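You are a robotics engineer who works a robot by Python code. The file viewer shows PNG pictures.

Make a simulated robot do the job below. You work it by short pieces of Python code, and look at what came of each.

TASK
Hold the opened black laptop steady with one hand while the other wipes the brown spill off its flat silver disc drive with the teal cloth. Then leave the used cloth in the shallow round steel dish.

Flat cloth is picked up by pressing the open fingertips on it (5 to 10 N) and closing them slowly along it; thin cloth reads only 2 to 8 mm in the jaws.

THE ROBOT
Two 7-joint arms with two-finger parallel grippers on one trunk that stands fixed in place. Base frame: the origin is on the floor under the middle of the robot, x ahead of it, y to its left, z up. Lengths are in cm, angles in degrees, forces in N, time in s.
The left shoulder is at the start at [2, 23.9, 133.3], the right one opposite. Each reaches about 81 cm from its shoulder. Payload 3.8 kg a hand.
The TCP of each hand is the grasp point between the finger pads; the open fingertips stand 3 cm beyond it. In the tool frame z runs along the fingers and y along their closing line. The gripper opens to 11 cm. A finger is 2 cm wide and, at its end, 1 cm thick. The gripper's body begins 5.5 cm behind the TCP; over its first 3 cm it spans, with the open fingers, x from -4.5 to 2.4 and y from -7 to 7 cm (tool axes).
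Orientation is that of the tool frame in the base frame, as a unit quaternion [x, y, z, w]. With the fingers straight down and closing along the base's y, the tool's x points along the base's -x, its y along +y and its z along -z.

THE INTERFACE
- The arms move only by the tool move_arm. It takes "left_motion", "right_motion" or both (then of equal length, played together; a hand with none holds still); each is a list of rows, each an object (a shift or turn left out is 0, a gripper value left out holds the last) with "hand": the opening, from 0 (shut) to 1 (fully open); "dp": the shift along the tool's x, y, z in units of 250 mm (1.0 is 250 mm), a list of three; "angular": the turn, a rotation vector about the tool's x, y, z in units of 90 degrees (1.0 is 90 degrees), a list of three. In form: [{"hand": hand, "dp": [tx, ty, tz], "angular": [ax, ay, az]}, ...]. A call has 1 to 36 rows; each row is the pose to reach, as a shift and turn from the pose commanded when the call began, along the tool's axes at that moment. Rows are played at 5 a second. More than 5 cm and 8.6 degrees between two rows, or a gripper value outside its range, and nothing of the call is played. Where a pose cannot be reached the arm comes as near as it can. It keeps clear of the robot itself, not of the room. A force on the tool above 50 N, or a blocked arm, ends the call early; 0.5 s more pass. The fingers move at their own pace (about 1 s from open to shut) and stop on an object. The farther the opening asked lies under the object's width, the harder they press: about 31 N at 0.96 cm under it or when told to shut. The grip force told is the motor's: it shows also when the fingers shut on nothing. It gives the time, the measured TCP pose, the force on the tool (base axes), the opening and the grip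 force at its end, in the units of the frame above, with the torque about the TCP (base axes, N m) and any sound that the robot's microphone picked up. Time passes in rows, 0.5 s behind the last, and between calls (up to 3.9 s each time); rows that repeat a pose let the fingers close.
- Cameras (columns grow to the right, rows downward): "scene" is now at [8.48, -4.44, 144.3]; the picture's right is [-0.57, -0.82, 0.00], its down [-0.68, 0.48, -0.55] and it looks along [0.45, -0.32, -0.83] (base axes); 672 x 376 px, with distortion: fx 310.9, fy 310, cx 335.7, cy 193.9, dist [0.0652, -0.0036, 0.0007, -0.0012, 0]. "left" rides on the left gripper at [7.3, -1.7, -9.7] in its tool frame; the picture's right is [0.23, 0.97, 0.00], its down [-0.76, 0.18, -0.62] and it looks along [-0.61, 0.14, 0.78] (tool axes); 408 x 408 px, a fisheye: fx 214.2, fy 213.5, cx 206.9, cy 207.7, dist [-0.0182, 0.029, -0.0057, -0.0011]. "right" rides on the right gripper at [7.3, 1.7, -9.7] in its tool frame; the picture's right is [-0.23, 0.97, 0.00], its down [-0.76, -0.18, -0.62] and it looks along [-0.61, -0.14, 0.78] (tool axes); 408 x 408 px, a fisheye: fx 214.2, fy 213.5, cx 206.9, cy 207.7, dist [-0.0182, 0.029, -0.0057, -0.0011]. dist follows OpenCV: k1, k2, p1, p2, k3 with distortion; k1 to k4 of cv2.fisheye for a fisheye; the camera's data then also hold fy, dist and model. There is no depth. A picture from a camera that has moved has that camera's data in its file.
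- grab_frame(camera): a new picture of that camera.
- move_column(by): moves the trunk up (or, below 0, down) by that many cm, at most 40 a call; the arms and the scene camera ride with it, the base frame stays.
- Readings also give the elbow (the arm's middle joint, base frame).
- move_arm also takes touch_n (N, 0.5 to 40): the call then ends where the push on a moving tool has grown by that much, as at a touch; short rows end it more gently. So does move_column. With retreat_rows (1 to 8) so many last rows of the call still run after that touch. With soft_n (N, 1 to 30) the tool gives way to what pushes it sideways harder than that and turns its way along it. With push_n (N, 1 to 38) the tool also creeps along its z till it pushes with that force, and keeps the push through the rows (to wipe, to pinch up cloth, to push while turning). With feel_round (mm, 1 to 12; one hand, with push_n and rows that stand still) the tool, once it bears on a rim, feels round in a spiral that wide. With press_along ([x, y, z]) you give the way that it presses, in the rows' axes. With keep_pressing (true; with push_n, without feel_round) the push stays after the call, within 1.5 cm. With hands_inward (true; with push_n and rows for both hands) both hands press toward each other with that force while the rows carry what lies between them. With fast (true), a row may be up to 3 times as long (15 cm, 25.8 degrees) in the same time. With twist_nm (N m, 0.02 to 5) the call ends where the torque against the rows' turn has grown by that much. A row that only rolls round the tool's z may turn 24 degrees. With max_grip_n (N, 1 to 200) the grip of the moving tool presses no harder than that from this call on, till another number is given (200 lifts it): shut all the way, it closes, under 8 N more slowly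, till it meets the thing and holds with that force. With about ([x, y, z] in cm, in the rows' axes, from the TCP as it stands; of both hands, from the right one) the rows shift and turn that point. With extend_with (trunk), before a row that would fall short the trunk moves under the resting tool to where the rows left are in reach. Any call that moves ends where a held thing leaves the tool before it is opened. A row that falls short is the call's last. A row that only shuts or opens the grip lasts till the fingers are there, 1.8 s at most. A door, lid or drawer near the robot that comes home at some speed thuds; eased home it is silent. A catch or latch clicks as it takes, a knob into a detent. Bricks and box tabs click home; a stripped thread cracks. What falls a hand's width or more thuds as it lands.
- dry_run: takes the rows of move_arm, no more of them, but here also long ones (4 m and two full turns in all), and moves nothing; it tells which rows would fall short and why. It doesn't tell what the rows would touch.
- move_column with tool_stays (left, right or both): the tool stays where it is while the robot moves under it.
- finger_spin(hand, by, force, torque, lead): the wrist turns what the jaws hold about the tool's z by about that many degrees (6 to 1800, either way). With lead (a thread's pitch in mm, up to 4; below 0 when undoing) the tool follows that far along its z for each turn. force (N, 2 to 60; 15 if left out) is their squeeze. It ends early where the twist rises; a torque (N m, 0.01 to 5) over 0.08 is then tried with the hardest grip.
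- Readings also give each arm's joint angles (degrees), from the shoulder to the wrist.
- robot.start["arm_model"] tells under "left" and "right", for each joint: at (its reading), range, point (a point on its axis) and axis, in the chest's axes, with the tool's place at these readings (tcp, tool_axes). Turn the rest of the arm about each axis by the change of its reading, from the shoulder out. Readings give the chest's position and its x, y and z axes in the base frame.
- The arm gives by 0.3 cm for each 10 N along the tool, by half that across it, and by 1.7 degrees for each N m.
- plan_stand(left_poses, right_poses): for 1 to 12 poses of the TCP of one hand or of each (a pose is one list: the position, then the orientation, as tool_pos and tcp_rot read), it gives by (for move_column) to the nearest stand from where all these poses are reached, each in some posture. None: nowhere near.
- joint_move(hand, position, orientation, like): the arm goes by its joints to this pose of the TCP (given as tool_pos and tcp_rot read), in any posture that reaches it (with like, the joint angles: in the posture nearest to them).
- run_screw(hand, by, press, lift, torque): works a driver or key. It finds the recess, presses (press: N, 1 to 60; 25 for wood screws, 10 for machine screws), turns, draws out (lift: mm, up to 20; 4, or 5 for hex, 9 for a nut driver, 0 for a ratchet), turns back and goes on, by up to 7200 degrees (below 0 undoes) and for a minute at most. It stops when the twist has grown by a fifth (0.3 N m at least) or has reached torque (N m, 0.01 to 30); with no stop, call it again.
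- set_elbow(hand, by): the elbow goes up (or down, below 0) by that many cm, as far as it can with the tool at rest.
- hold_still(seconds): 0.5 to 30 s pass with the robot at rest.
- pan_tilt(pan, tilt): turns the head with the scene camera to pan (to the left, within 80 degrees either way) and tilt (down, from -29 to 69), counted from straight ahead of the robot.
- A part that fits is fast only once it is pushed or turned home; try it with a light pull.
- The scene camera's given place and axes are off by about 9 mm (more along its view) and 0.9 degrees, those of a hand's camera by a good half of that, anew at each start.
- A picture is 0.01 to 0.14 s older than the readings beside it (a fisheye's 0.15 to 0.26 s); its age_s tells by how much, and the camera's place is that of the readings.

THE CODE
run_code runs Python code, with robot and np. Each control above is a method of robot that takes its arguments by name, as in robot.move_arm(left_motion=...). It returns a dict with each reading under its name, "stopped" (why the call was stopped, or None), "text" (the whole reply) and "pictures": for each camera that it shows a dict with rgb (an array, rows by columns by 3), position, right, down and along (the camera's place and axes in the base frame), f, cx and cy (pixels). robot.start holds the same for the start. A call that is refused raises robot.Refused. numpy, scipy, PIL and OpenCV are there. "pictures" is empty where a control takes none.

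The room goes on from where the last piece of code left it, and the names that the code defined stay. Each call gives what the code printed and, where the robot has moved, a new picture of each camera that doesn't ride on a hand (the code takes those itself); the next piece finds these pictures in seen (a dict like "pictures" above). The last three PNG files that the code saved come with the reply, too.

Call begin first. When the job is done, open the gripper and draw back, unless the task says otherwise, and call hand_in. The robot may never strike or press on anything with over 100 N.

Request:
begin()

```text
The code runs in /workdir/runs/start0.
t: 0.0
left_tool_pos: [49.51, -2.08, 110.05]
left_tcp_rot: [0.0, 1.0, 0.0, 0.0]
left_force: [-0.6, -0.9, 0.0]
left_ft_torque: [0.05, 0.0, -0.01]
left_finger_gap: 11.0
left_gripper_force: 0.0
left_joint angles: [88.6, 4.5, -95.8, 69.6, -89.2, 84.0, -114.9]
left_elbow: [34.29, 23.48, 132.1]
right_tool_pos: [30.03, -41.88, 105.79]
right_tcp_rot: [0.0, 1.0, 0.001, 0.0]
right_force: [0.4, 0.1, 0.2]
right_ft_torque: [0.04, 0.03, -0.02]
right_finger_gap: 11.02
right_gripper_force: 0.0
right_joint angles: [-17.4, 91.5, -0.4, 124.2, 81.0, -74.6, 35.7]
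right_elbow: [4.95, -56.36, 133.48]
trunk travel left (down, up): [-43.0, 14.0]
chest position: [0.03, -0.01, 133.25]
chest axes: [[1.0, -0.0002, 0.0], [0.0002, 1.0, 0.0], [0.0, 0.0, 1.0]]
head pan, tilt: [-34.8, 56.4]
at 0 s; pictures: scene
```

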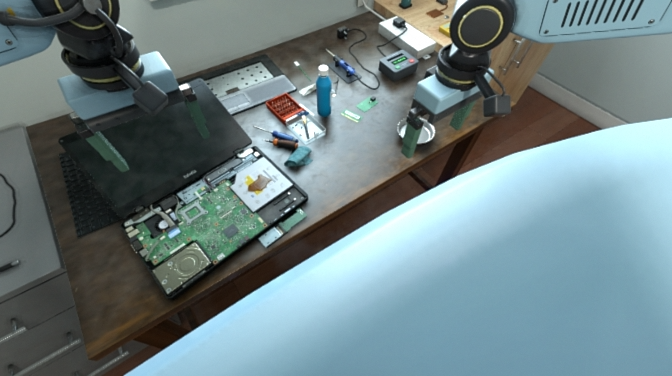

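```python
import numpy as np, cv2
from PIL import Image
print(robot.start.keys())
print(robot.start['arm_model'])
def save(p,name,s=2,crop=None):
    im=p['rgb'] if isinstance(p,dict) else p
    if crop: im=im[crop[1]:crop[3],crop[0]:crop[2]]
    im=cv2.resize(np.ascontiguousarray(im),None,fx=s,fy=s,interpolation=cv2.INTER_CUBIC)
    Image.fromarray(im).save(name)
r=robot.grab_frame(camera='scene'); S0=r['pictures']['scene']
print({k:v for k,v in S0.items() if k!='rgb'})
r=robot.grab_frame(camera='left'); L0=r['pictures']['left']
r=robot.grab_frame(camera='right'); R0=r['pictures']['right']
print({k:v for k,v in L0.items() if k!='rgb'})
print(r['text'])
save(S0,'s.png',4,(40,30,460,320)); save(L0,'l.png',2.5); save(R0,'r.png',2.5)
```

```text
dict_keys(['stopped', 'text', 't', 'left_tool_pos', 'left_tcp_rot', 'left_force', 'left_ft_torque', 'left_finger_gap', 'left_gripper_force', 'left_joint angles', 'left_elbow', 'right_tool_pos', 'right_tcp_rot', 'right_force', 'right_ft_torque', 'right_finger_gap', 'right_gripper_force', 'right_joint angles', 'right_elbow', 'trunk travel left (down, up)', 'chest position', 'chest axes', 'head pan, tilt', 'pictures', 'arm_model'])
{'left': {'at': [88.59, 4.48, -95.8, 69.58, -89.25, 83.97, -114.89], 'range': [[-66.0, 170.0], [-23.0, 147.0], [-147.0, 147.0], [2.0, 144.0], [-164.0, 164.0], [-115.0, 115.0], [-172.0, 172.0]], 'point': [[2.0, 16.98, 0.0], [2.0, 23.88, 0.0], [11.64, 24.64, -0.24], [34.35, 23.47, -1.1], [41.02, 16.12, -2.06], [49.49, -2.14, -4.19], [49.49, -2.14, -9.69]], 'axis': [[0.0, -1.0, 0.0], [0.0247, 0.0, 0.9997], [-0.9966, -0.0782, 0.0246], [-0.0324, 0.1008, -0.9944], [-0.4183, 0.9022, 0.1051], [0.9072, 0.4207, -0.0002], [0.0002, 0.0, 1.0]], 'slides': [False, False, False, False, False, False, False], 'tcp': [49.49,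 -2.14, -23.19], 'tool_axes': [[-1.0, 0.0002, 0.0002], [0.0002, 1.0, 0.0], [-0.0002, 0.0, -1.0]]}, 'right': {'at': [-17.39, 91.52, -0.35, 124.17, 81.01, -74.56, 35.68], 'range': [[-66.0, 170.0], [-23.0, 147.0], [-147.0, 147.0], [2.0, 144.0], [-164.0, 164.0], [-115.0, 115.0], [-172.0, 172.0]], 'point': [[2.0, -16.98, 0.0], [2.0, -23.88, 0.0], [2.08, -33.55, 0.24], [5.07, -56.11, -0.09], [14.14, -53.21, -3.07], [29.99, -41.85, -8.46], [29.99, -41.86, -13.96]], 'axis': [[0.0, -1.0, 0.0], [-0.9543, 0.0, 0.2989], [0.0079, -0.9996, 0.0253], [0.3047, 0.0265, 0.9521], [0.7836, 0.5612, -0.2664], [0.5824, -0.8129, 0.0004], [0.0001, -0.0004, -1.0]], 'slides': [False, False, False, False, False, False, False], 'tcp': [30.0, -41.86, -27.46], 'tool_axes': [[-1.0, 0.0011, -0.0001], [0.0011, 1.0, -0.0004], [0.0001, -0.0004, -1.0]]}}
{'position': array([  8.48,  -4.44, 144.3 ]), 'right': array([-0.571, -0.821,  0.   ]), 'down': array([-0.6839,  0.4756, -0.5533]), 'along': array([ 0.4542, -0.3159, -0.833 ]), 'f': 310.9, 'cx': 335.7, 'cy': 193.9, 'fy': 310.0, 'dist': array([ 0.0652, -0.0036,  0.0007, -0.0012,  0.    ]), 'model': 'radial', 'age_s': 0.126}
{'position': array([ 42.28,  -3.78, 119.82]), 'right': array([-2.286e-01,  9.735e-01, -3.000e-04]), 'down': array([0.7613, 0.179 , 0.6233]), 'along': array([ 0.6068,  0.1422, -0.782 ]), 'f': 214.2, 'cx': 206.9, 'cy': 207.7, 'fy': 213.5, 'dist': array([-0.0182,  0.029 , -0.0057, -0.0011]), 'model': 'fisheye', 'age_s': 0.186}
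taken
at 0 s; pictures: s.png, l.png, r.png
```

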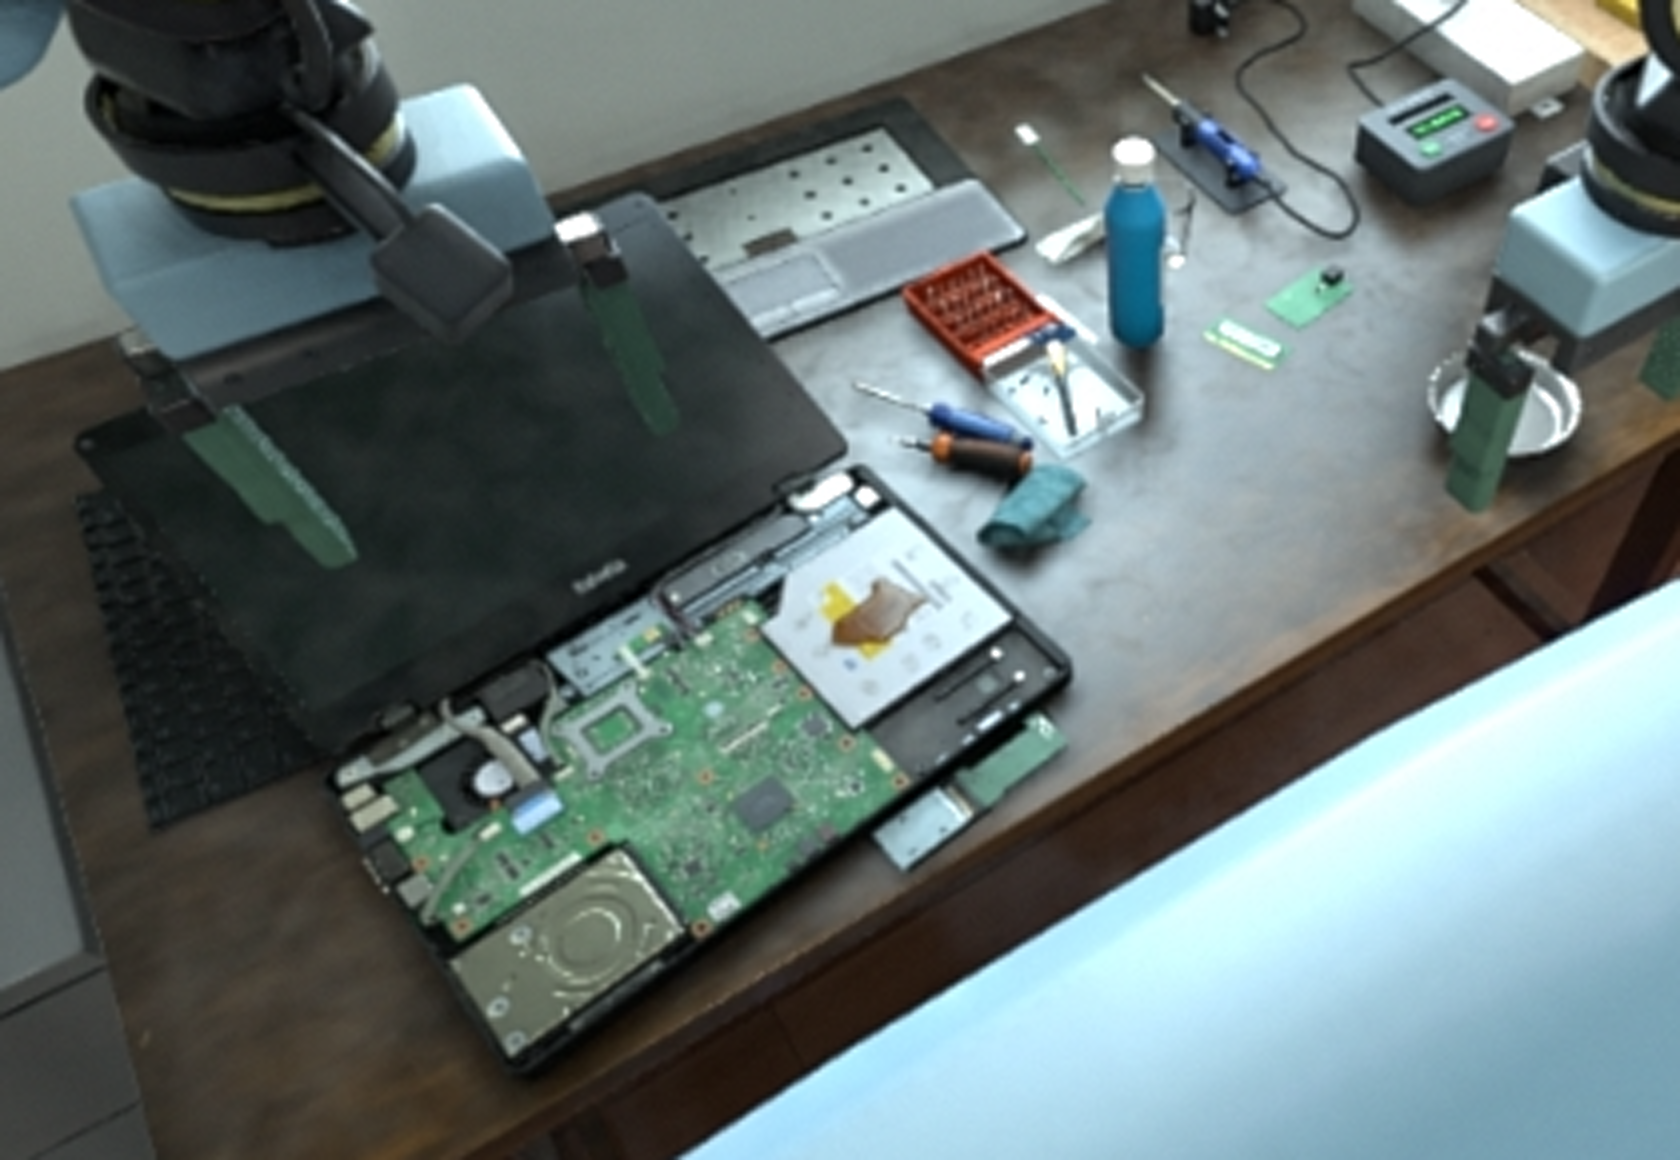

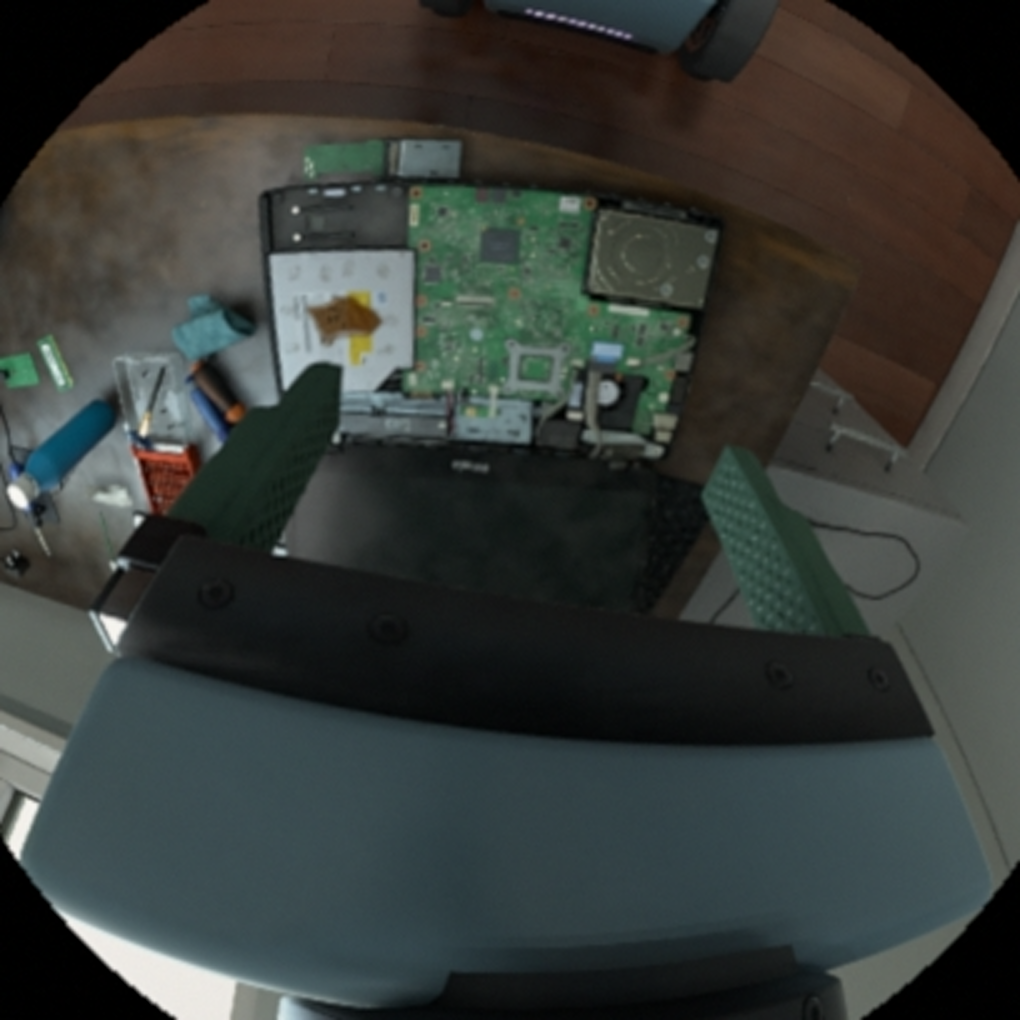

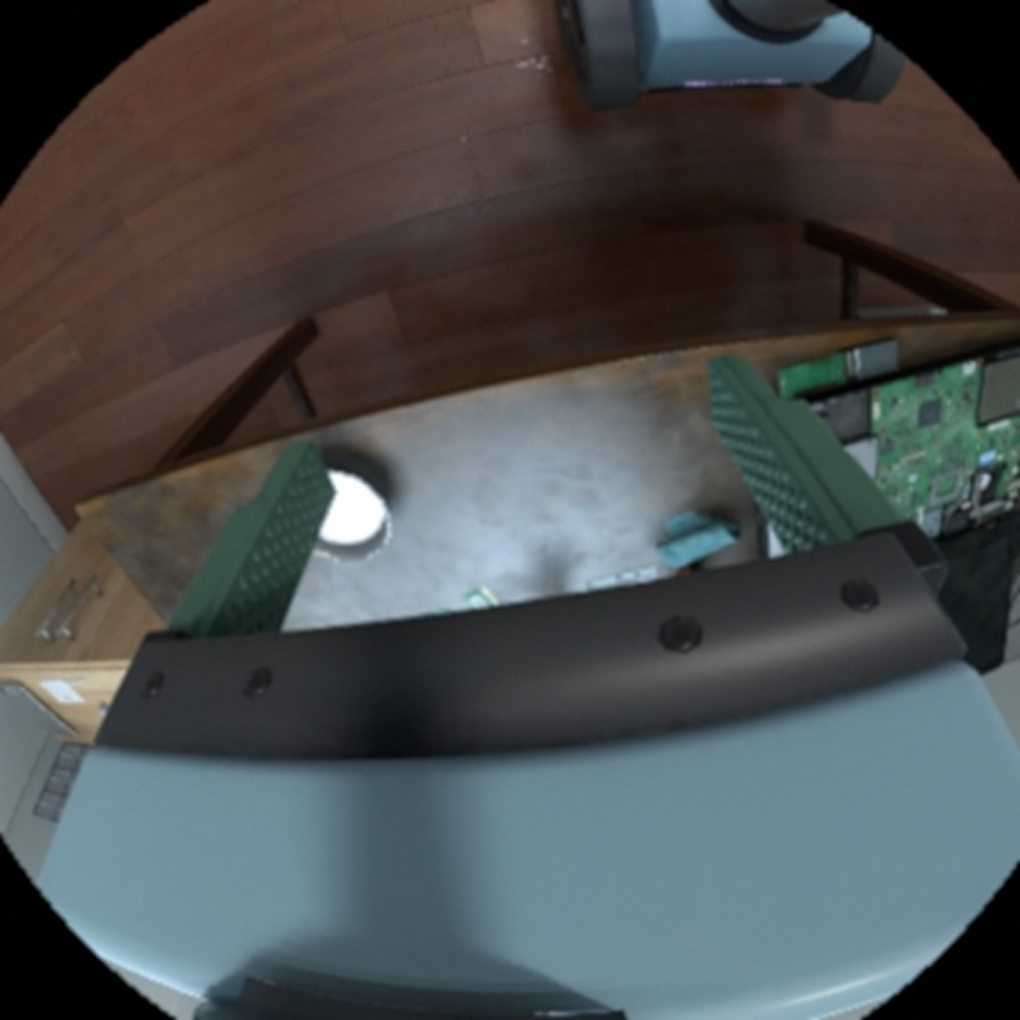

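```python
from scipy.spatial.transform import Rotation as Rot
def Kof(p): return np.array([[p['f'],0,p['cx']],[0,p.get('fy',p['f']),p['cy']],[0,0,1.]])
def ray(p,u,v):
    pt=np.array([[[u,v]]],float)
    if p['model']=='fisheye': n=cv2.fisheye.undistortPoints(pt,Kof(p),np.array(p['dist'],float))[0,0]
    else: n=cv2.undistortPoints(pt,Kof(p),np.array(p['dist'],float))[0,0]
    d=n[0]*p['right']+n[1]*p['down']+p['along']
    return np.array(p['position'],float),d/np.linalg.norm(d)
def proj(p,X):
    X=np.atleast_2d(np.array(X,float))-p['position']
    c=np.stack([X@p['right'],X@p['down'],X@p['along']],1)
    if p['model']=='fisheye': o,_=cv2.fisheye.projectPoints(c[None],np.zeros(3),np.zeros(3),Kof(p),np.array(p['dist'],float))
    else: o,_=cv2.projectPoints(c,np.zeros(3),np.zeros(3),Kof(p),np.array(p['dist'],float))
    return o.reshape(-1,2)
def onz(p,u,v,z):
    o,d=ray(p,u,v); return o+d*(z-o[2])/d[2]
def tri(*obs):
    A=np.zeros((3,3));b=np.zeros(3);rs=[]
    for p,u,v in obs:
        o,d=ray(p,u,v);M=np.eye(3)-np.outer(d,d);A+=M;b+=M@o;rs.append((o,M))
    X=np.linalg.solve(A,b)
    return X.round(2),[round(float(np.linalg.norm(M@(X-o))),2) for o,M in rs]
s=lambda u,v:(S0,40+(u+.5)/4-.5,30+(v+.5)/4-.5)
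l=lambda u,v:(L0,(u+.5)/2.5-.5,(v+.5)/2.5-.5)
rr=lambda u,v:(R0,(u+.5)/2.5-.5,(v+.5)/2.5-.5)
print('drive front-left',tri(s(856,727),l(414,251)))
print('drive front-right',tri(s(1013,617),l(270,254)))
print('chip',tri(s(763,803),l(500,245),rr(930,412)))
print('socket',tri(s(610,730),l(538,368),rr(945,488)))
print('spill',tri(s(877,612),l(345,318)))
print('hdd',tri(s(590,935),l(645,255)))
print('cloth',tri(s(1035,505),l(210,328),rr(697,540)))
print('dish',tri(s(1505,405),rr(345,512)))
print('bottlecap',tri(s(1133,152),l(17,493)))
print('logo',tri(s(600,577),l(470,467)))
print('card',tri(s(906,870),l(461,141),rr(897,340)))
print('ram',tri(s(1250,343),l(55,362)))
```

```text
drive front-left (array([50.26, -9.77, 80.46]), [0.12, 0.12])
drive front-right (array([ 52.07, -21.41,  80.02]), [0.26, 0.26])
chip (array([49.69, -3.58, 76.69]), [1.25, 0.48, 0.84])
socket (array([60.04,  1.93, 76.36]), [1.14, 0.83, 0.51])
spill (array([ 56.04, -14.24,  81.68]), [0.32, 0.32])
hdd (array([46.62,  6.94, 80.48]), [0.22, 0.22])
cloth (array([ 61.61, -29.47,  75.21]), [1.32, 0.7, 0.69])
dish (array([ 51.51, -65.37,  73.11]), [0.86, 0.86])
bottlecap (array([ 72.14, -44.65,  91.97]), [0.63, 0.63])
logo (array([64.83, -2.12, 85.3 ]), [0.17, 0.17])
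card (array([41.84, -8.49, 75.54]), [0.99, 0.35, 0.72])
ram (array([ 66.09, -50.7 ,  76.79]), [0.42, 0.42])
at 0 s; pictures: none, as the robot has not moved
```

```python
ST={}
def upd(r):
    for k,v in r.items():
        if k not in('pictures','text'): ST[k]=v
    return r
upd(robot.start)
def pose(h): return np.array(ST[h+'_tool_pos'],float),Rot.from_quat(ST[h+'_tcp_rot'])
DOWN=Rot.from_quat([0,1,0,0])
def ori(yaw=0,pitch=0,roll=0):
    # yaw about base z; pitch>0: fingers point forward (+x); roll>0: fingers point to +y
    return Rot.from_euler('z',yaw,degrees=True)*Rot.from_euler('y',-pitch,degrees=True)*Rot.from_euler('x',roll,degrees=True)*DOWN
def row(p0,R0,p,R,g=None):
    d={'dp':(R0.inv().apply(np.array(p)-p0)/25).tolist(),'angular':((R0.inv()*R).as_rotvec(degrees=True)/90).tolist()}
    if g is not None: d['hand']=float(g)
    return d
def path(h,wps,step=3.,astep=6.,g=None,n=None):
    p0,R0=pose(h); rows=[]; pp,Rp=p0,R0
    for p,R in wps:
        p=np.array(p,float); R=Rp if R is None else R
        rv=(Rp.inv()*R).as_rotvec()
        k=n or max(1,int(np.ceil(np.linalg.norm(p-pp)/step)),int(np.ceil(np.degrees(np.linalg.norm(rv))/astep)))
        for i in range(1,k+1):
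            rows.append(row(p0,R0,pp+(p-pp)*i/k,Rp*Rot.from_rotvec(rv*i/k),g))
        pp,Rp=p,R
    return rows
def show(r,hs=('left','right')):
    print('t',r.get('t'),'stopped:',r['stopped'])
    for h in hs:
        print(' ',h,r[h+'_tool_pos'],r[h+'_tcp_rot'],'F',r[h+'_force'],'T',r[h+'_ft_torque'],'gap',r[h+'_finger_gap'],'gf',r[h+'_gripper_force'],'elb',r[h+'_elbow'],'J',r[h+'_joint angles'])
    ex=[x for x in r['text'].split('\n') if not x.startswith(('left_','right_','t:','chest','head','trunk'))]
    if ex: print('  >>',ex)
def go(h,p,R=None,step=3.,astep=6.,g=None,**kw):
    rows=path(h,[(p,R)],step,astep,g)
    r=upd(robot.move_arm(**{h+'_motion':rows},**kw)); show(r,(h,)); return r
def grab(c): return robot.grab_frame(camera=c)['pictures'][c]
print(robot.dry_run(left_motion=path('left',[([42,16,106],ori())]))['text'])
print(robot.dry_run(right_motion=path('right',[([52,-28,102],ori())]))['text'])
go('left',[42,16,106],ori()); L1=grab('left')
go('right',[52,-28,102],ori()); R1=grab('right')
save(L1,'l.png',3,(0,0,408,300)); save(R1,'r.png',3,(0,0,408,300))
```

```text
every row is in reach
every row is in reach
t 1.9 stopped: None
  left [41.92, 16.05, 106.03] [0.0, 1.0, -0.001, 0.001] F [-0.6, 0.3, -0.6] T [0.02, 0.02, 0.01] gap 11.0 gf 0.1 elb [28.72, 42.1, 130.99] J [86.3, 39.5, -100.1, 107.4, -96.6, 78.9, -111.3]
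  >> ["left joints allow a turn about the tool's z of: [60.0, -280.0]"]
t 4.5 stopped: None
  right [52.0, -28.18, 101.98] [0.0, 1.0, 0.001, -0.001] F [0.3, 0.2, 0.4] T [-0.02, 0.01, 0.0] gap 11.02 gf 0.1 elb [24.97, -39.7, 116.43] J [49.7, 32.9, -43.0, 78.6, 52.6, -101.9, 27.7]
  >> ["right joints allow a turn about the tool's z of: [160.0, -200.0]"]
at 4 s; pictures: scene, l.png, r.png
```

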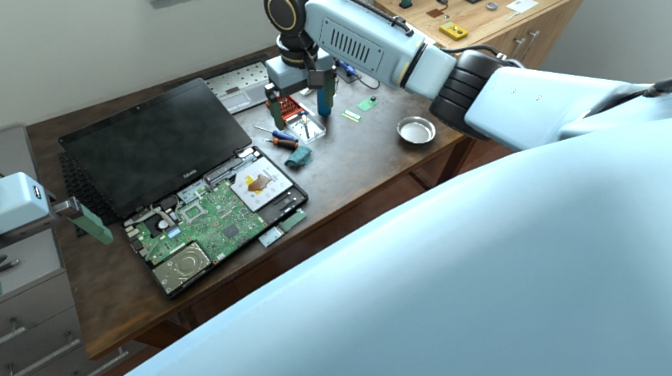

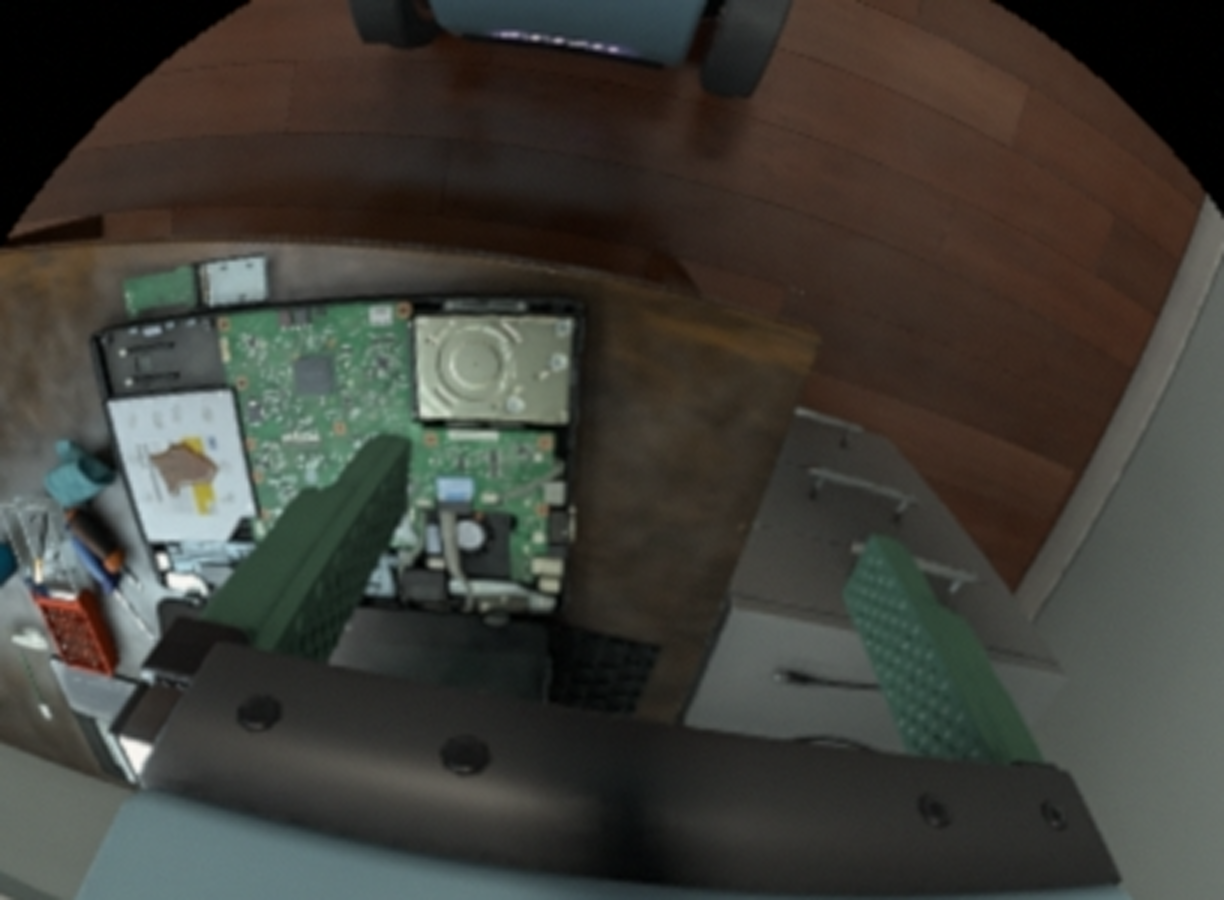

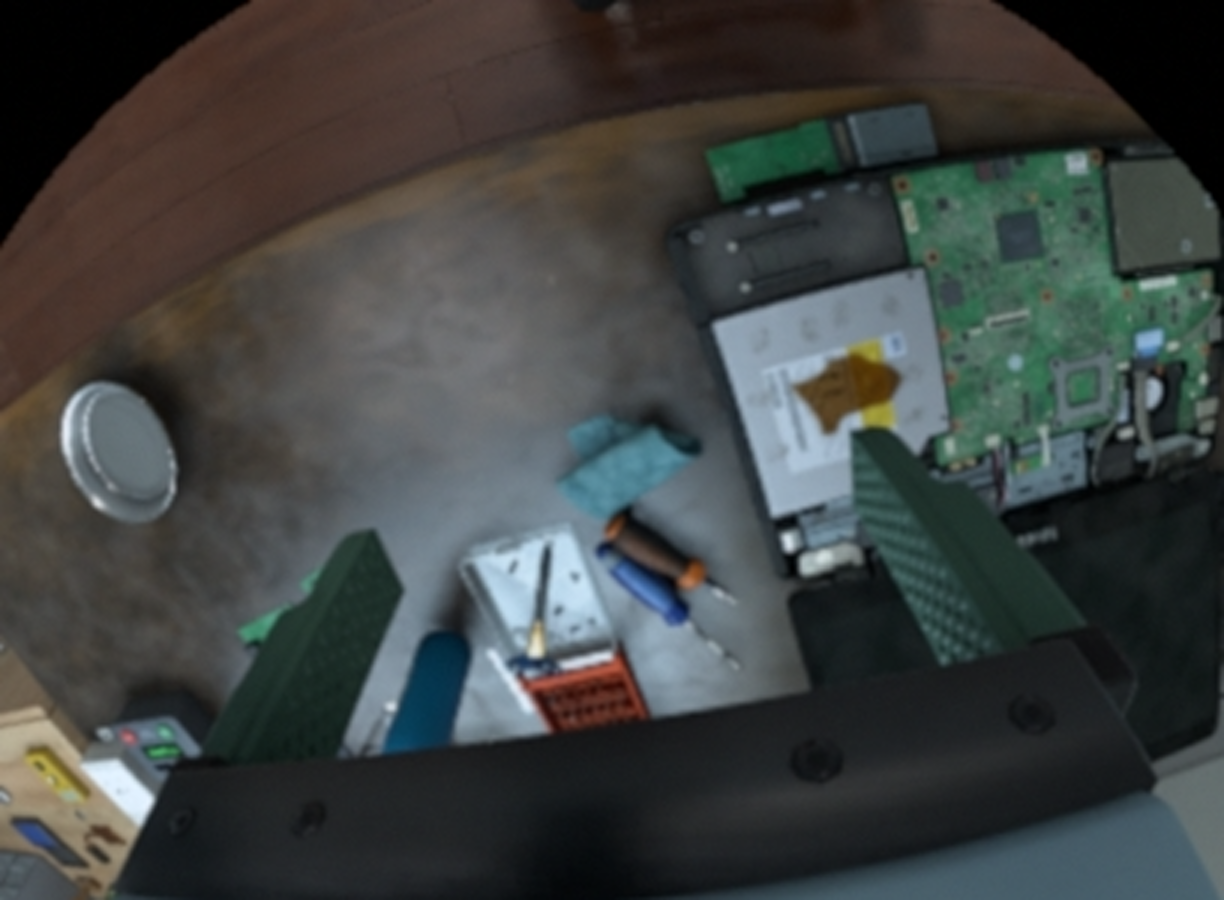

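```python
S1=seen['scene']
l1=lambda u,v:(L1,(u+.5)/3-.5,(v+.5)/3-.5)
r1=lambda u,v:(R1,(u+.5)/3-.5,(v+.5)/3-.5)
print('drive FL',tri(l(414,251),l1(232,390),r1(921,268)), tri(s(856,727),l(414,251),l1(232,390),r1(921,268)))
print('drive FR',tri(l(270,254),l1(108,402),r1(712,322)))
print('drive BR',tri(l1(150,543),r1(772,516)), tri(s(893,505),l1(150,543),r1(772,516)))
print('chip',tri(l(500,245),l1(314,374),r1(1019,236),rr(930,412)))
print('white dot',tri(l(296,237),l1(130,381),r1(746,287)))
print('blue tab',tri(l(606,352),l1(455,489),r1(1150,343)))
print('hdd screw',tri(l(667,289),l1(516,404),r1(1186,246)))
print('card corner',tri(l(461,141),l1(266,257),r1(926,103),rr(897,340)))
print('cloth L tip',tri(l(253,325),l1(115,474),r1(701,448),rr(739,528)))
print('cloth R tip',tri(l(172,334),l1(45,483),r1(558,485),rr(658,547)))
print('orange end',tri(l(235,414),l1(113,562),r1(692,574)))
print('dish',tri(r1(118,450),s(1505,405)))
print('logo',tri(l(470,467),r1(1035,538)))
print('screen TR',tri(s(645,195),l(280,552)))
save(R1,'r.png',8,(160,110,280,230))
save(S1,'s.png',4,(40,50,340,310))
```

```text
drive FL (array([ 51.11, -10.39,  75.91]), [0.08, 0.04, 0.05]) (array([ 51.25, -10.28,  76.85]), [1.18, 0.29, 0.56, 0.6])
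drive FR (array([ 52.89, -23.02,  75.86]), [0.11, 0.12, 0.2])
drive BR (array([ 66.28, -21.26,  75.51]), [0.17, 0.17]) (array([ 66.44, -20.9 ,  76.34]), [1.27, 0.48, 0.86])
chip (array([49.3 , -3.63, 75.94]), [0.03, 0.05, 0.06, 0.05])
white dot (array([ 51.23, -20.78,  75.4 ]), [0.1, 0.05, 0.14])
blue tab (array([56.3 ,  7.31, 76.37]), [0.09, 0.11, 0.19])
hdd screw (array([49.39, 10.63, 76.12]), [0.09, 0.12, 0.2])
card corner (array([41.44, -8.43, 74.8 ]), [0.11, 0.11, 0.16, 0.05])
cloth L tip (array([ 60.61, -25.02,  74.53]), [0.25, 0.15, 0.21, 0.18])
cloth R tip (array([ 61.66, -34.19,  74.86]), [0.37, 0.5, 0.47, 0.47])
orange end (array([ 69.98, -27.16,  75.  ]), [0.23, 0.13, 0.16])
dish (array([ 47.54, -58.99,  81.24]), [0.09, 0.09])
logo (array([70.22, -1.95, 77.23]), [0.11, 0.11])
screen TR (array([ 51.13,  -8.99, 113.68]), [2.67, 2.67])
at 4 s; pictures: r.png, s.png
```

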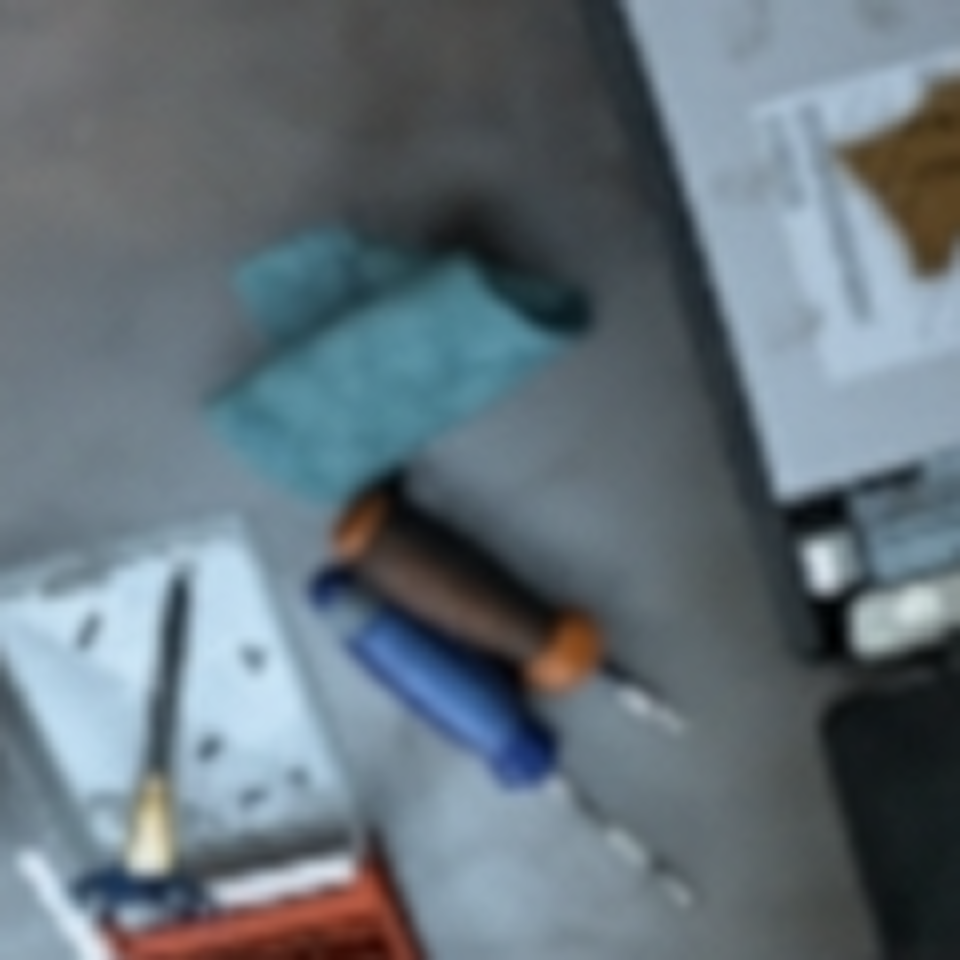

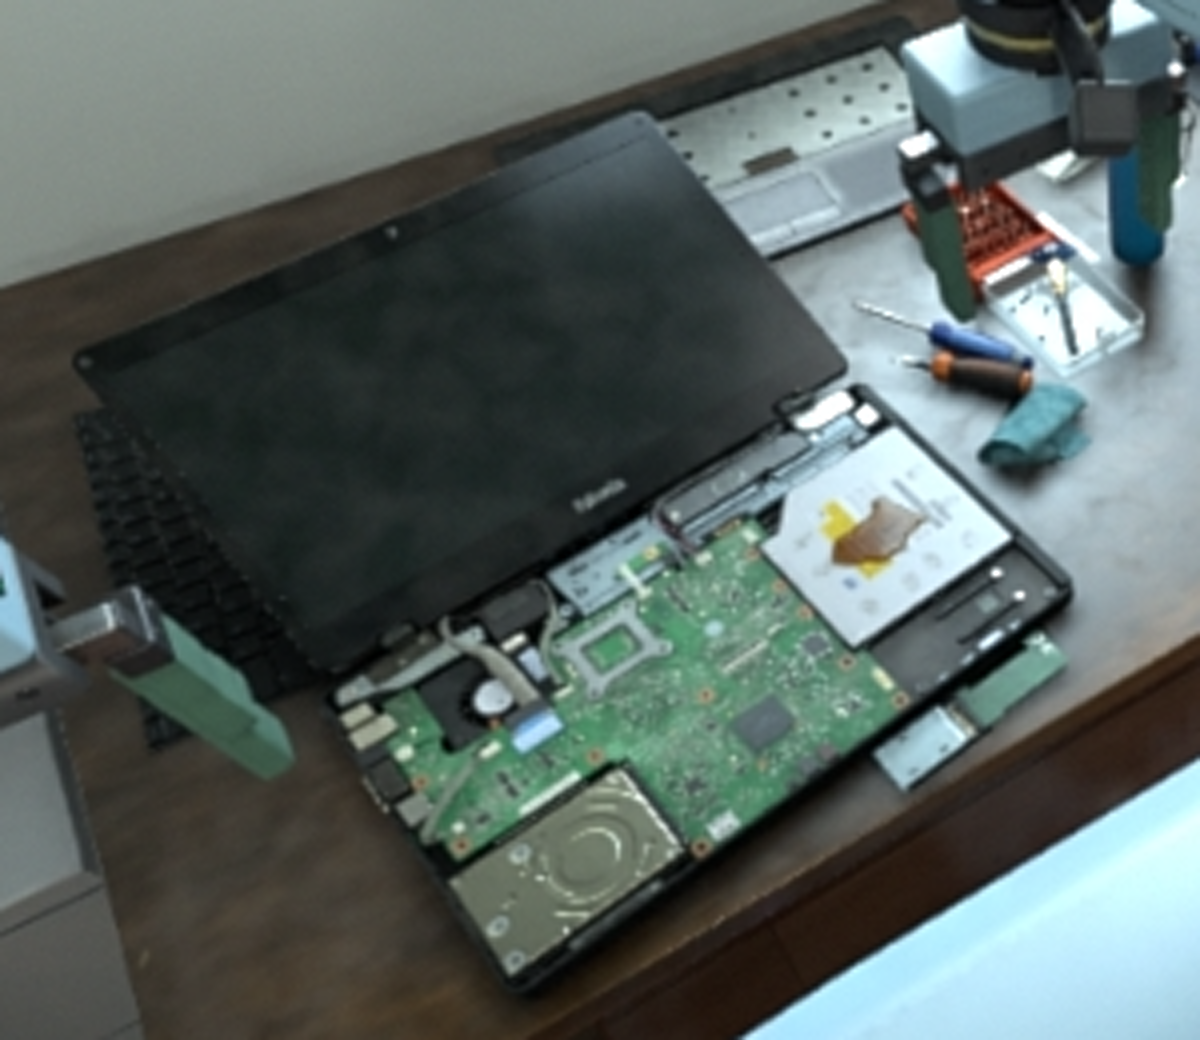

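```python
def ortho(p,z,x0,x1,y0,y1,ppc=20,name=None,grid=5):
    xs=np.arange(x1,x0,-1/ppc); ys=np.arange(y1,y0,-1/ppc)
    X,Y=np.meshgrid(xs,ys,indexing='ij')
    uv=proj(p,np.stack([X.ravel(),Y.ravel(),np.full(X.size,z)],1)).reshape(*X.shape,2).astype(np.float32)
    im=cv2.remap(np.ascontiguousarray(p['rgb']),uv[...,0],uv[...,1],cv2.INTER_CUBIC)
    ov=im.copy()
    for x in range(int(np.ceil(x0/grid))*grid,int(x1)+1,grid):
        v=int((x1-x)*ppc); cv2.line(ov,(0,v),(im.shape[1],v),(255,255,0),1); cv2.putText(im,str(x),(2,v-2),0,.5,(255,255,0),1);cv2.putText(ov,str(x),(2,v-2),0,.5,(255,255,0),1)
    for y in range(int(np.ceil(y0/grid))*grid,int(y1)+1,grid):
        u=int((y1-y)*ppc); cv2.line(ov,(u,0),(u,im.shape[0]),(255,255,0),1); cv2.putText(im,str(y),(u+2,14),0,.5,(255,255,0),1);cv2.putText(ov,str(y),(u+2,14),0,.5,(255,255,0),1)
    im=cv2.addWeighted(im,.7,ov,.3,0)
    if name: Image.fromarray(im).save(name)
    return im
ortho(R1,75.8,40,78,-45,-2,25,'r.png'); ortho(L0,75.9,36,76,-30,22,22,'l.png')
P=lambda p,R:list(p)+R.as_quat().round(4).tolist()
print(robot.plan_stand(left_poses=[P([47,8,79],ori())],right_poses=[P([61,-29.5,76.5],ori(-70)),P([58,-15,79],ori(-70)),P([53,-68,80],ori(-70))])['text'])
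print(robot.plan_stand(left_poses=[P([47,8,79],ori())],right_poses=[P([61,-29.5,76.5],ori(110)),P([58,-15,79],ori(110)),P([53,-68,80],ori(90))])['text'])
print(onz(R1,118/3,450/3,76), onz(S1,416,129,76),tri(r1(118,450),rr(345,512)))
print('screen top',tri((S1,40+75/4,50+358/4),(L0,0,0)) if 0 else '')
```

```text
by: None
by: None
[ 48.17223154 -64.71337066  76.        ] [ 51.23677894 -63.8707047   76.        ] (array([ 47.74, -62.56,  77.7 ]), [0.29, 0.29])
screen top
at 4 s; pictures: scene, r.png, l.png
```

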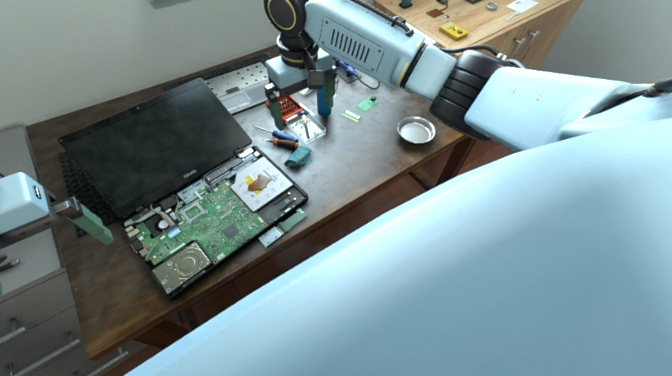

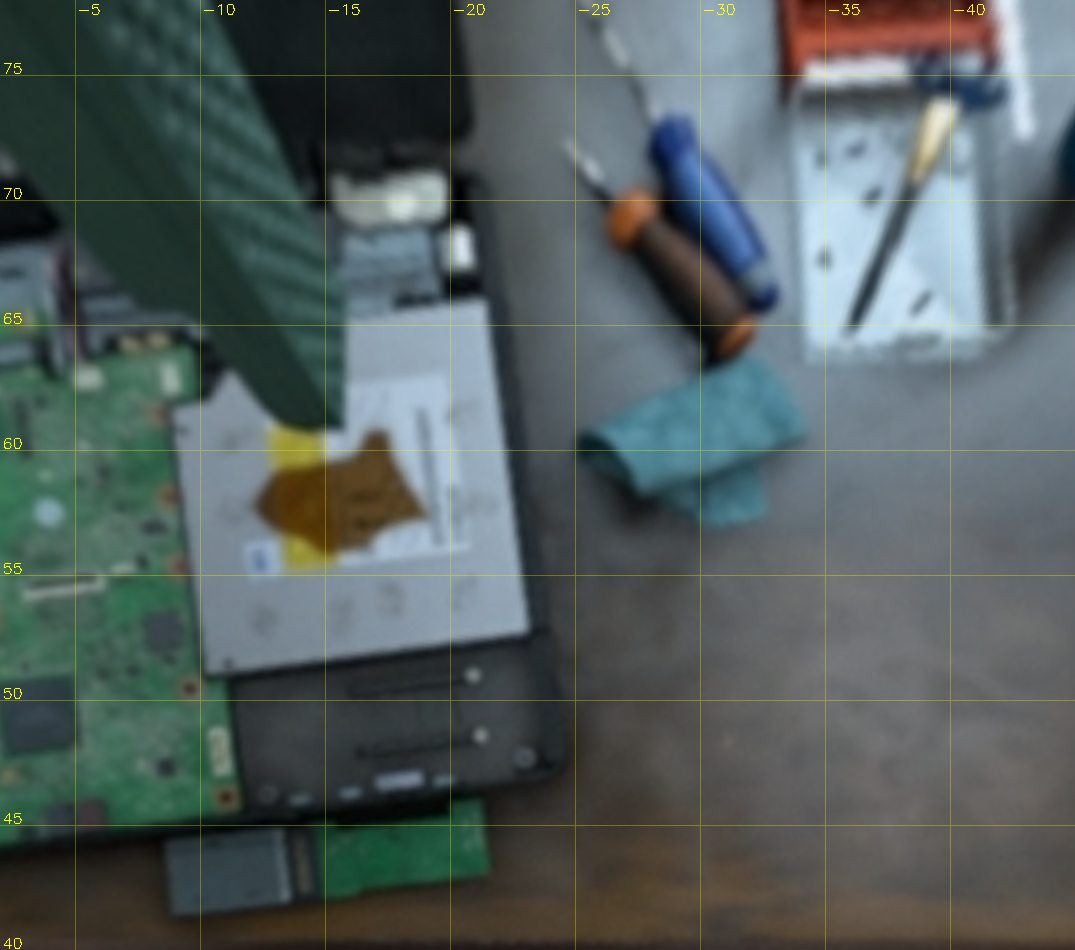

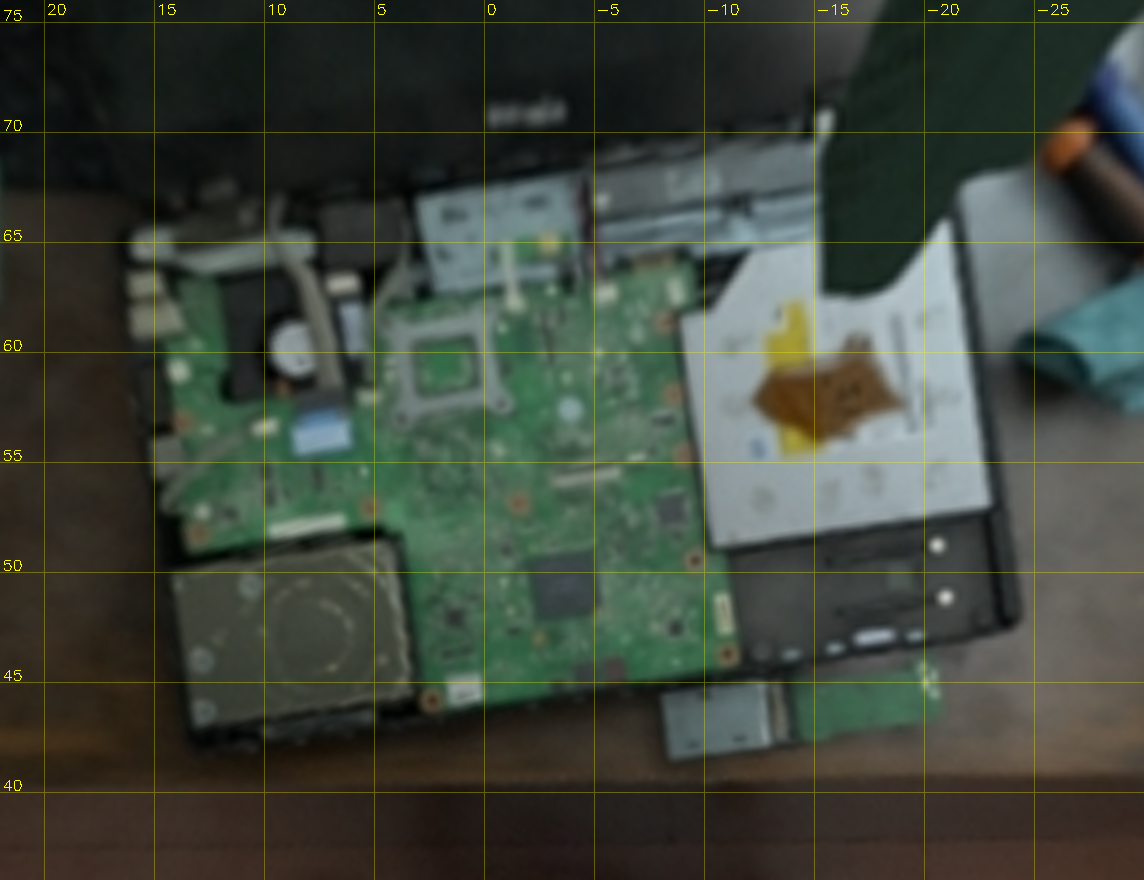

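```python
for nm,p in [('cloth',[61,-29.5,76.5]),('spill',[58,-15,79]),('dish',[48,-64,80])]:
  for yaw in (-70,0,20,110):
    out=[]
    for pit in (0,10,20):
        R=Rot.from_euler('y',-pit,degrees=True)*ori(yaw)
        out.append(robot.plan_stand(right_poses=[P(p,R)])['text'])
    print(nm,yaw,out)
for yaw in (0,-45,-90):
    print('left',yaw,robot.plan_stand(left_poses=[P([44,11,79],ori(yaw))])['text'])
```

```text
cloth -70 ['by: None', 'by: -40.0', 'by: -40.0']
cloth 0 ['by: None', 'by: -40.0', 'by: -40.0']
cloth 20 ['by: None', 'by: -40.0', 'by: -40.0']
cloth 110 ['by: None', 'by: -40.0', 'by: -40.0']
spill -70 ['by: -30.0', 'by: -30.0', 'by: -30.0']
spill 0 ['by: -30.0', 'by: -30.0', 'by: -30.0']
spill 20 ['by: -30.0', 'by: -30.0', 'by: -30.0']
spill 110 ['by: -30.0', 'by: -30.0', 'by: -30.0']
dish -70 ['by: None', 'by: -30.0', 'by: -30.0']
dish 0 ['by: None', 'by: -30.0', 'by: -30.0']
dish 20 ['by: None', 'by: -30.0', 'by: -30.0']
dish 110 ['by: None', 'by: -30.0', 'by: -30.0']
left 0 by: -20.0
left -45 by: -20.0
left -90 by: -20.0
at 4 s; pictures: scene
```

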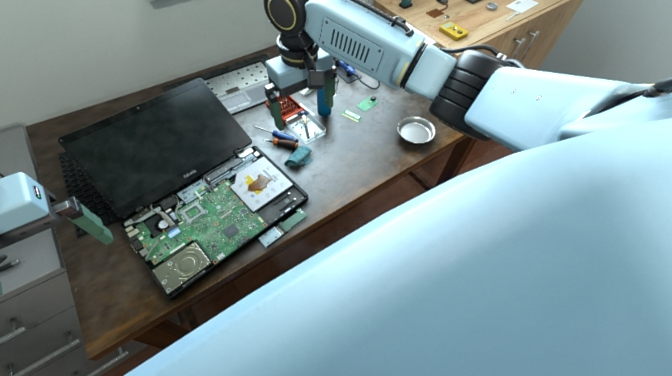

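```python
r=upd(robot.move_column(by=-9)); show(r)
r=upd(robot.move_column(by=-24,tool_stays='both')); show(r); print(r['chest position'],r['trunk travel left (down, up)'])
r=upd(robot.pan_tilt(pan=-15,tilt=38))
R2=grab('right'); L2=grab('left')
save(R2,'r.png',3,(0,0,408,300)); save(L2,'l.png',3,(0,0,408,300))
```

```text
t 6.1 stopped: None
  left [42.06, 16.01, 97.16] [0.0, 1.0, 0.0, 0.0] F [0.4, -0.7, 0.8] T [0.01, -0.02, -0.01] gap 11.0 gf 0.1 elb [28.59, 42.17, 122.24] J [87.0, 39.3, -100.7, 107.2, -96.1, 78.6, -111.3]
  right [51.9, -28.12, 92.98] [0.0, 1.0, 0.001, 0.0] F [-0.1, -0.4, -0.4] T [-0.01, -0.03, 0.01] gap 11.02 gf 0.1 elb [24.95, -39.91, 107.91] J [49.8, 33.3, -43.4, 78.9, 53.0, -101.5, 27.9]
t 10.1 stopped: None
  left [42.06, 15.99, 97.14] [0.0, 1.0, 0.0, 0.0] F [-0.1, 1.0, -0.1] T [0.03, -0.04, 0.03] gap 11.0 gf 0.0 elb [27.83, 41.59, 109.76] J [109.2, 38.0, -87.3, 102.0, -71.9, 100.8, -113.9]
  right [51.89, -28.16, 92.97] [0.0, 1.0, 0.001, 0.0] F [0.0, -0.5, 0.2] T [0.01, 0.02, 0.01] gap 11.02 gf 0.0 elb [28.74, -42.32, 99.73] J [85.3, 39.3, -60.6, 79.5, 80.8, -115.1, 37.3]
[-0.04, -0.05, 100.61] [-10.0, 47.0]
at 11 s; pictures: scene, r.png, l.png
```

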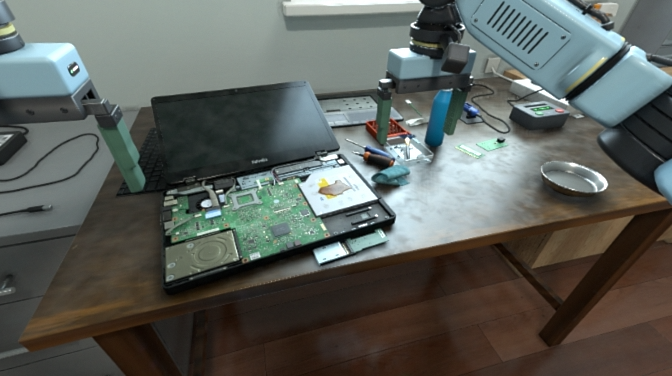

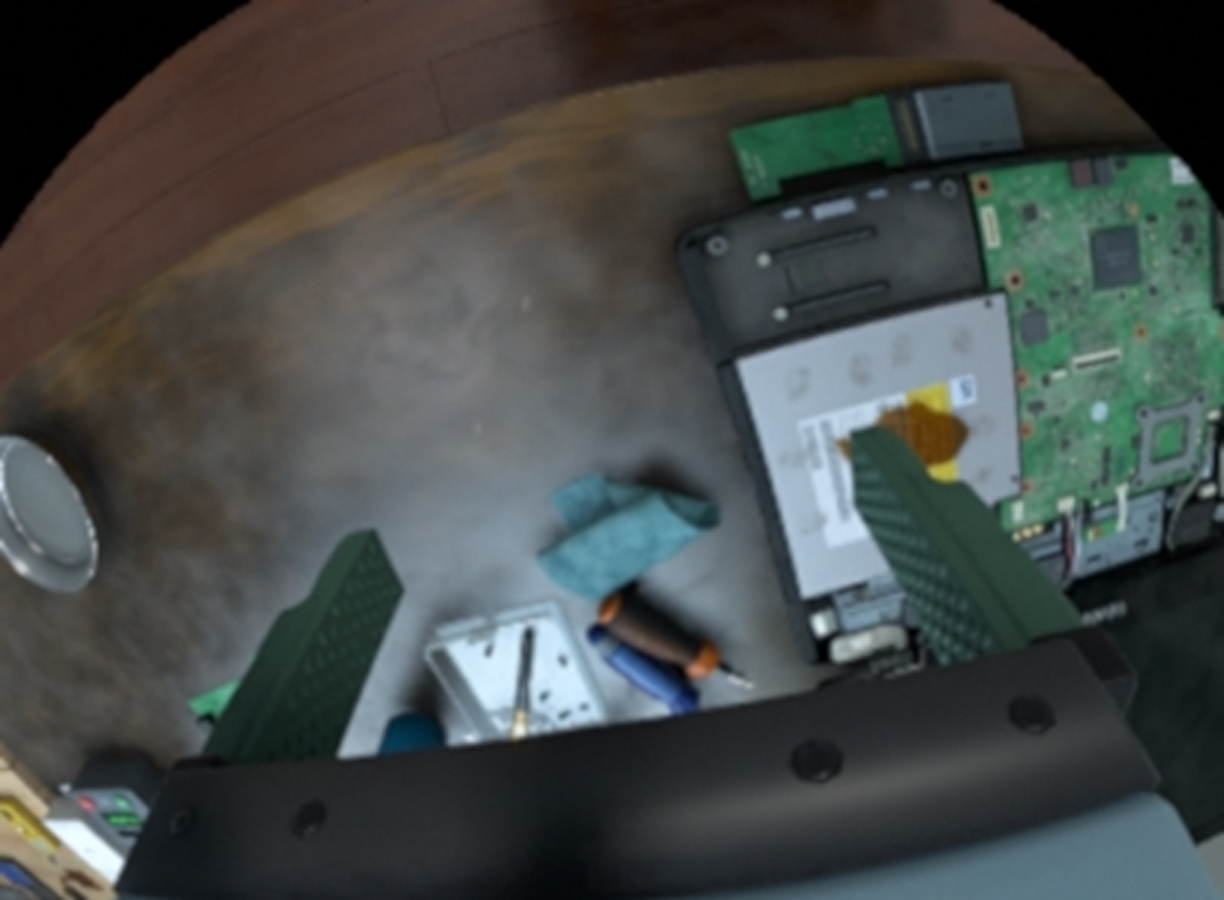

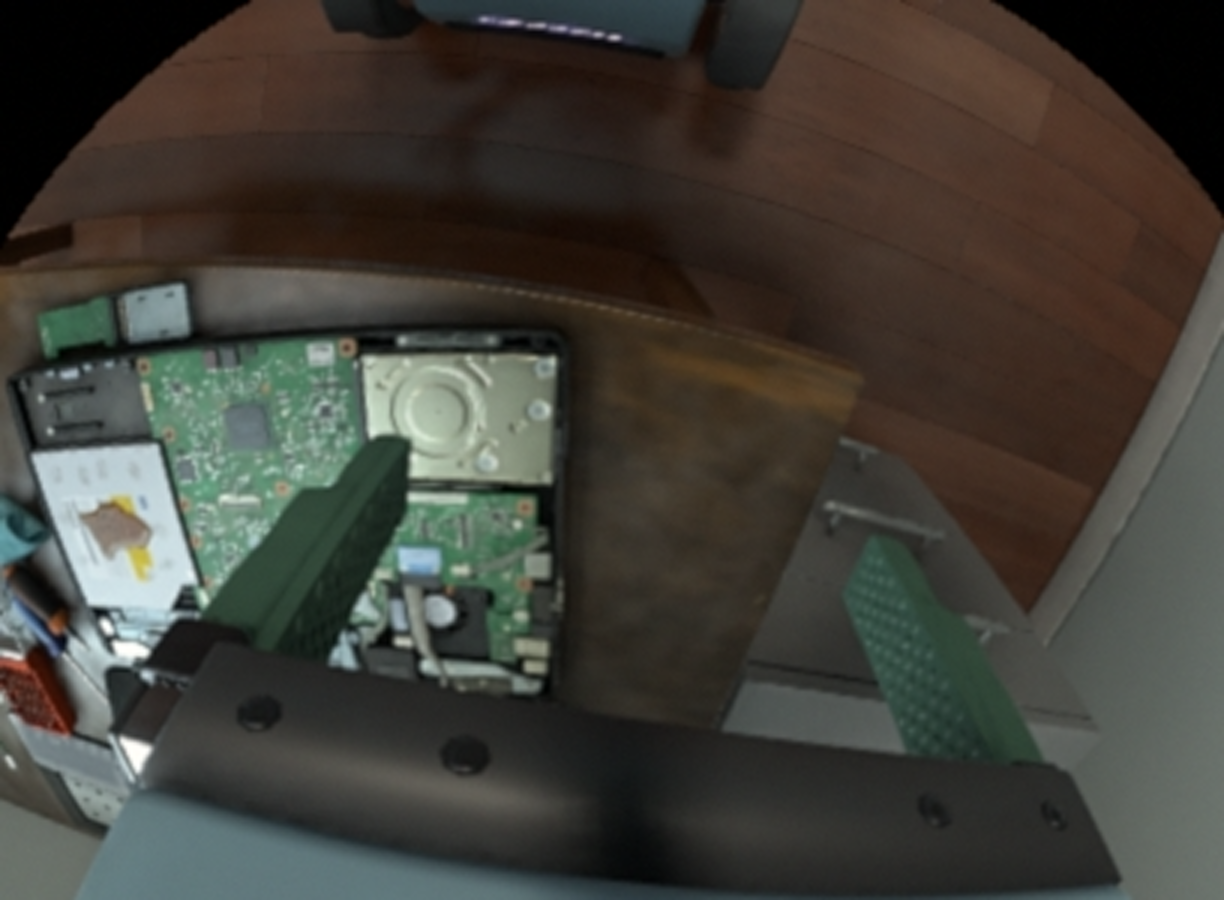

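```python
S2=seen['scene']
save(S2,'s.png',8,(290,125,440,245))
def lean(yaw,pit): return Rot.from_euler('y',-pit,degrees=True)*ori(yaw)
print(robot.dry_run(right_motion=path('right',[([58,-30,84],ori(0,8))]))['text'])
go('right',[58,-30,84],ori(0,8)); R3=grab('right')
save(R3,'r.png',4,(60,40,360,260))
```

```text
every row is in reach
t 12.6 stopped: None
  right [58.07, -30.14, 84.04] [0.001, 0.998, -0.001, 0.069] F [-0.1, 0.3, -0.4] T [0.03, 0.0, 0.0] gap 11.02 gf 0.0 elb [28.62, -41.9, 97.23] J [81.4, 39.2, -70.2, 71.2, 74.9, -94.5, 29.2]
  >> ["right joints allow a turn about the tool's z of: [140.0, -200.0]"]
at 13 s; pictures: scene, s.png, r.png
```

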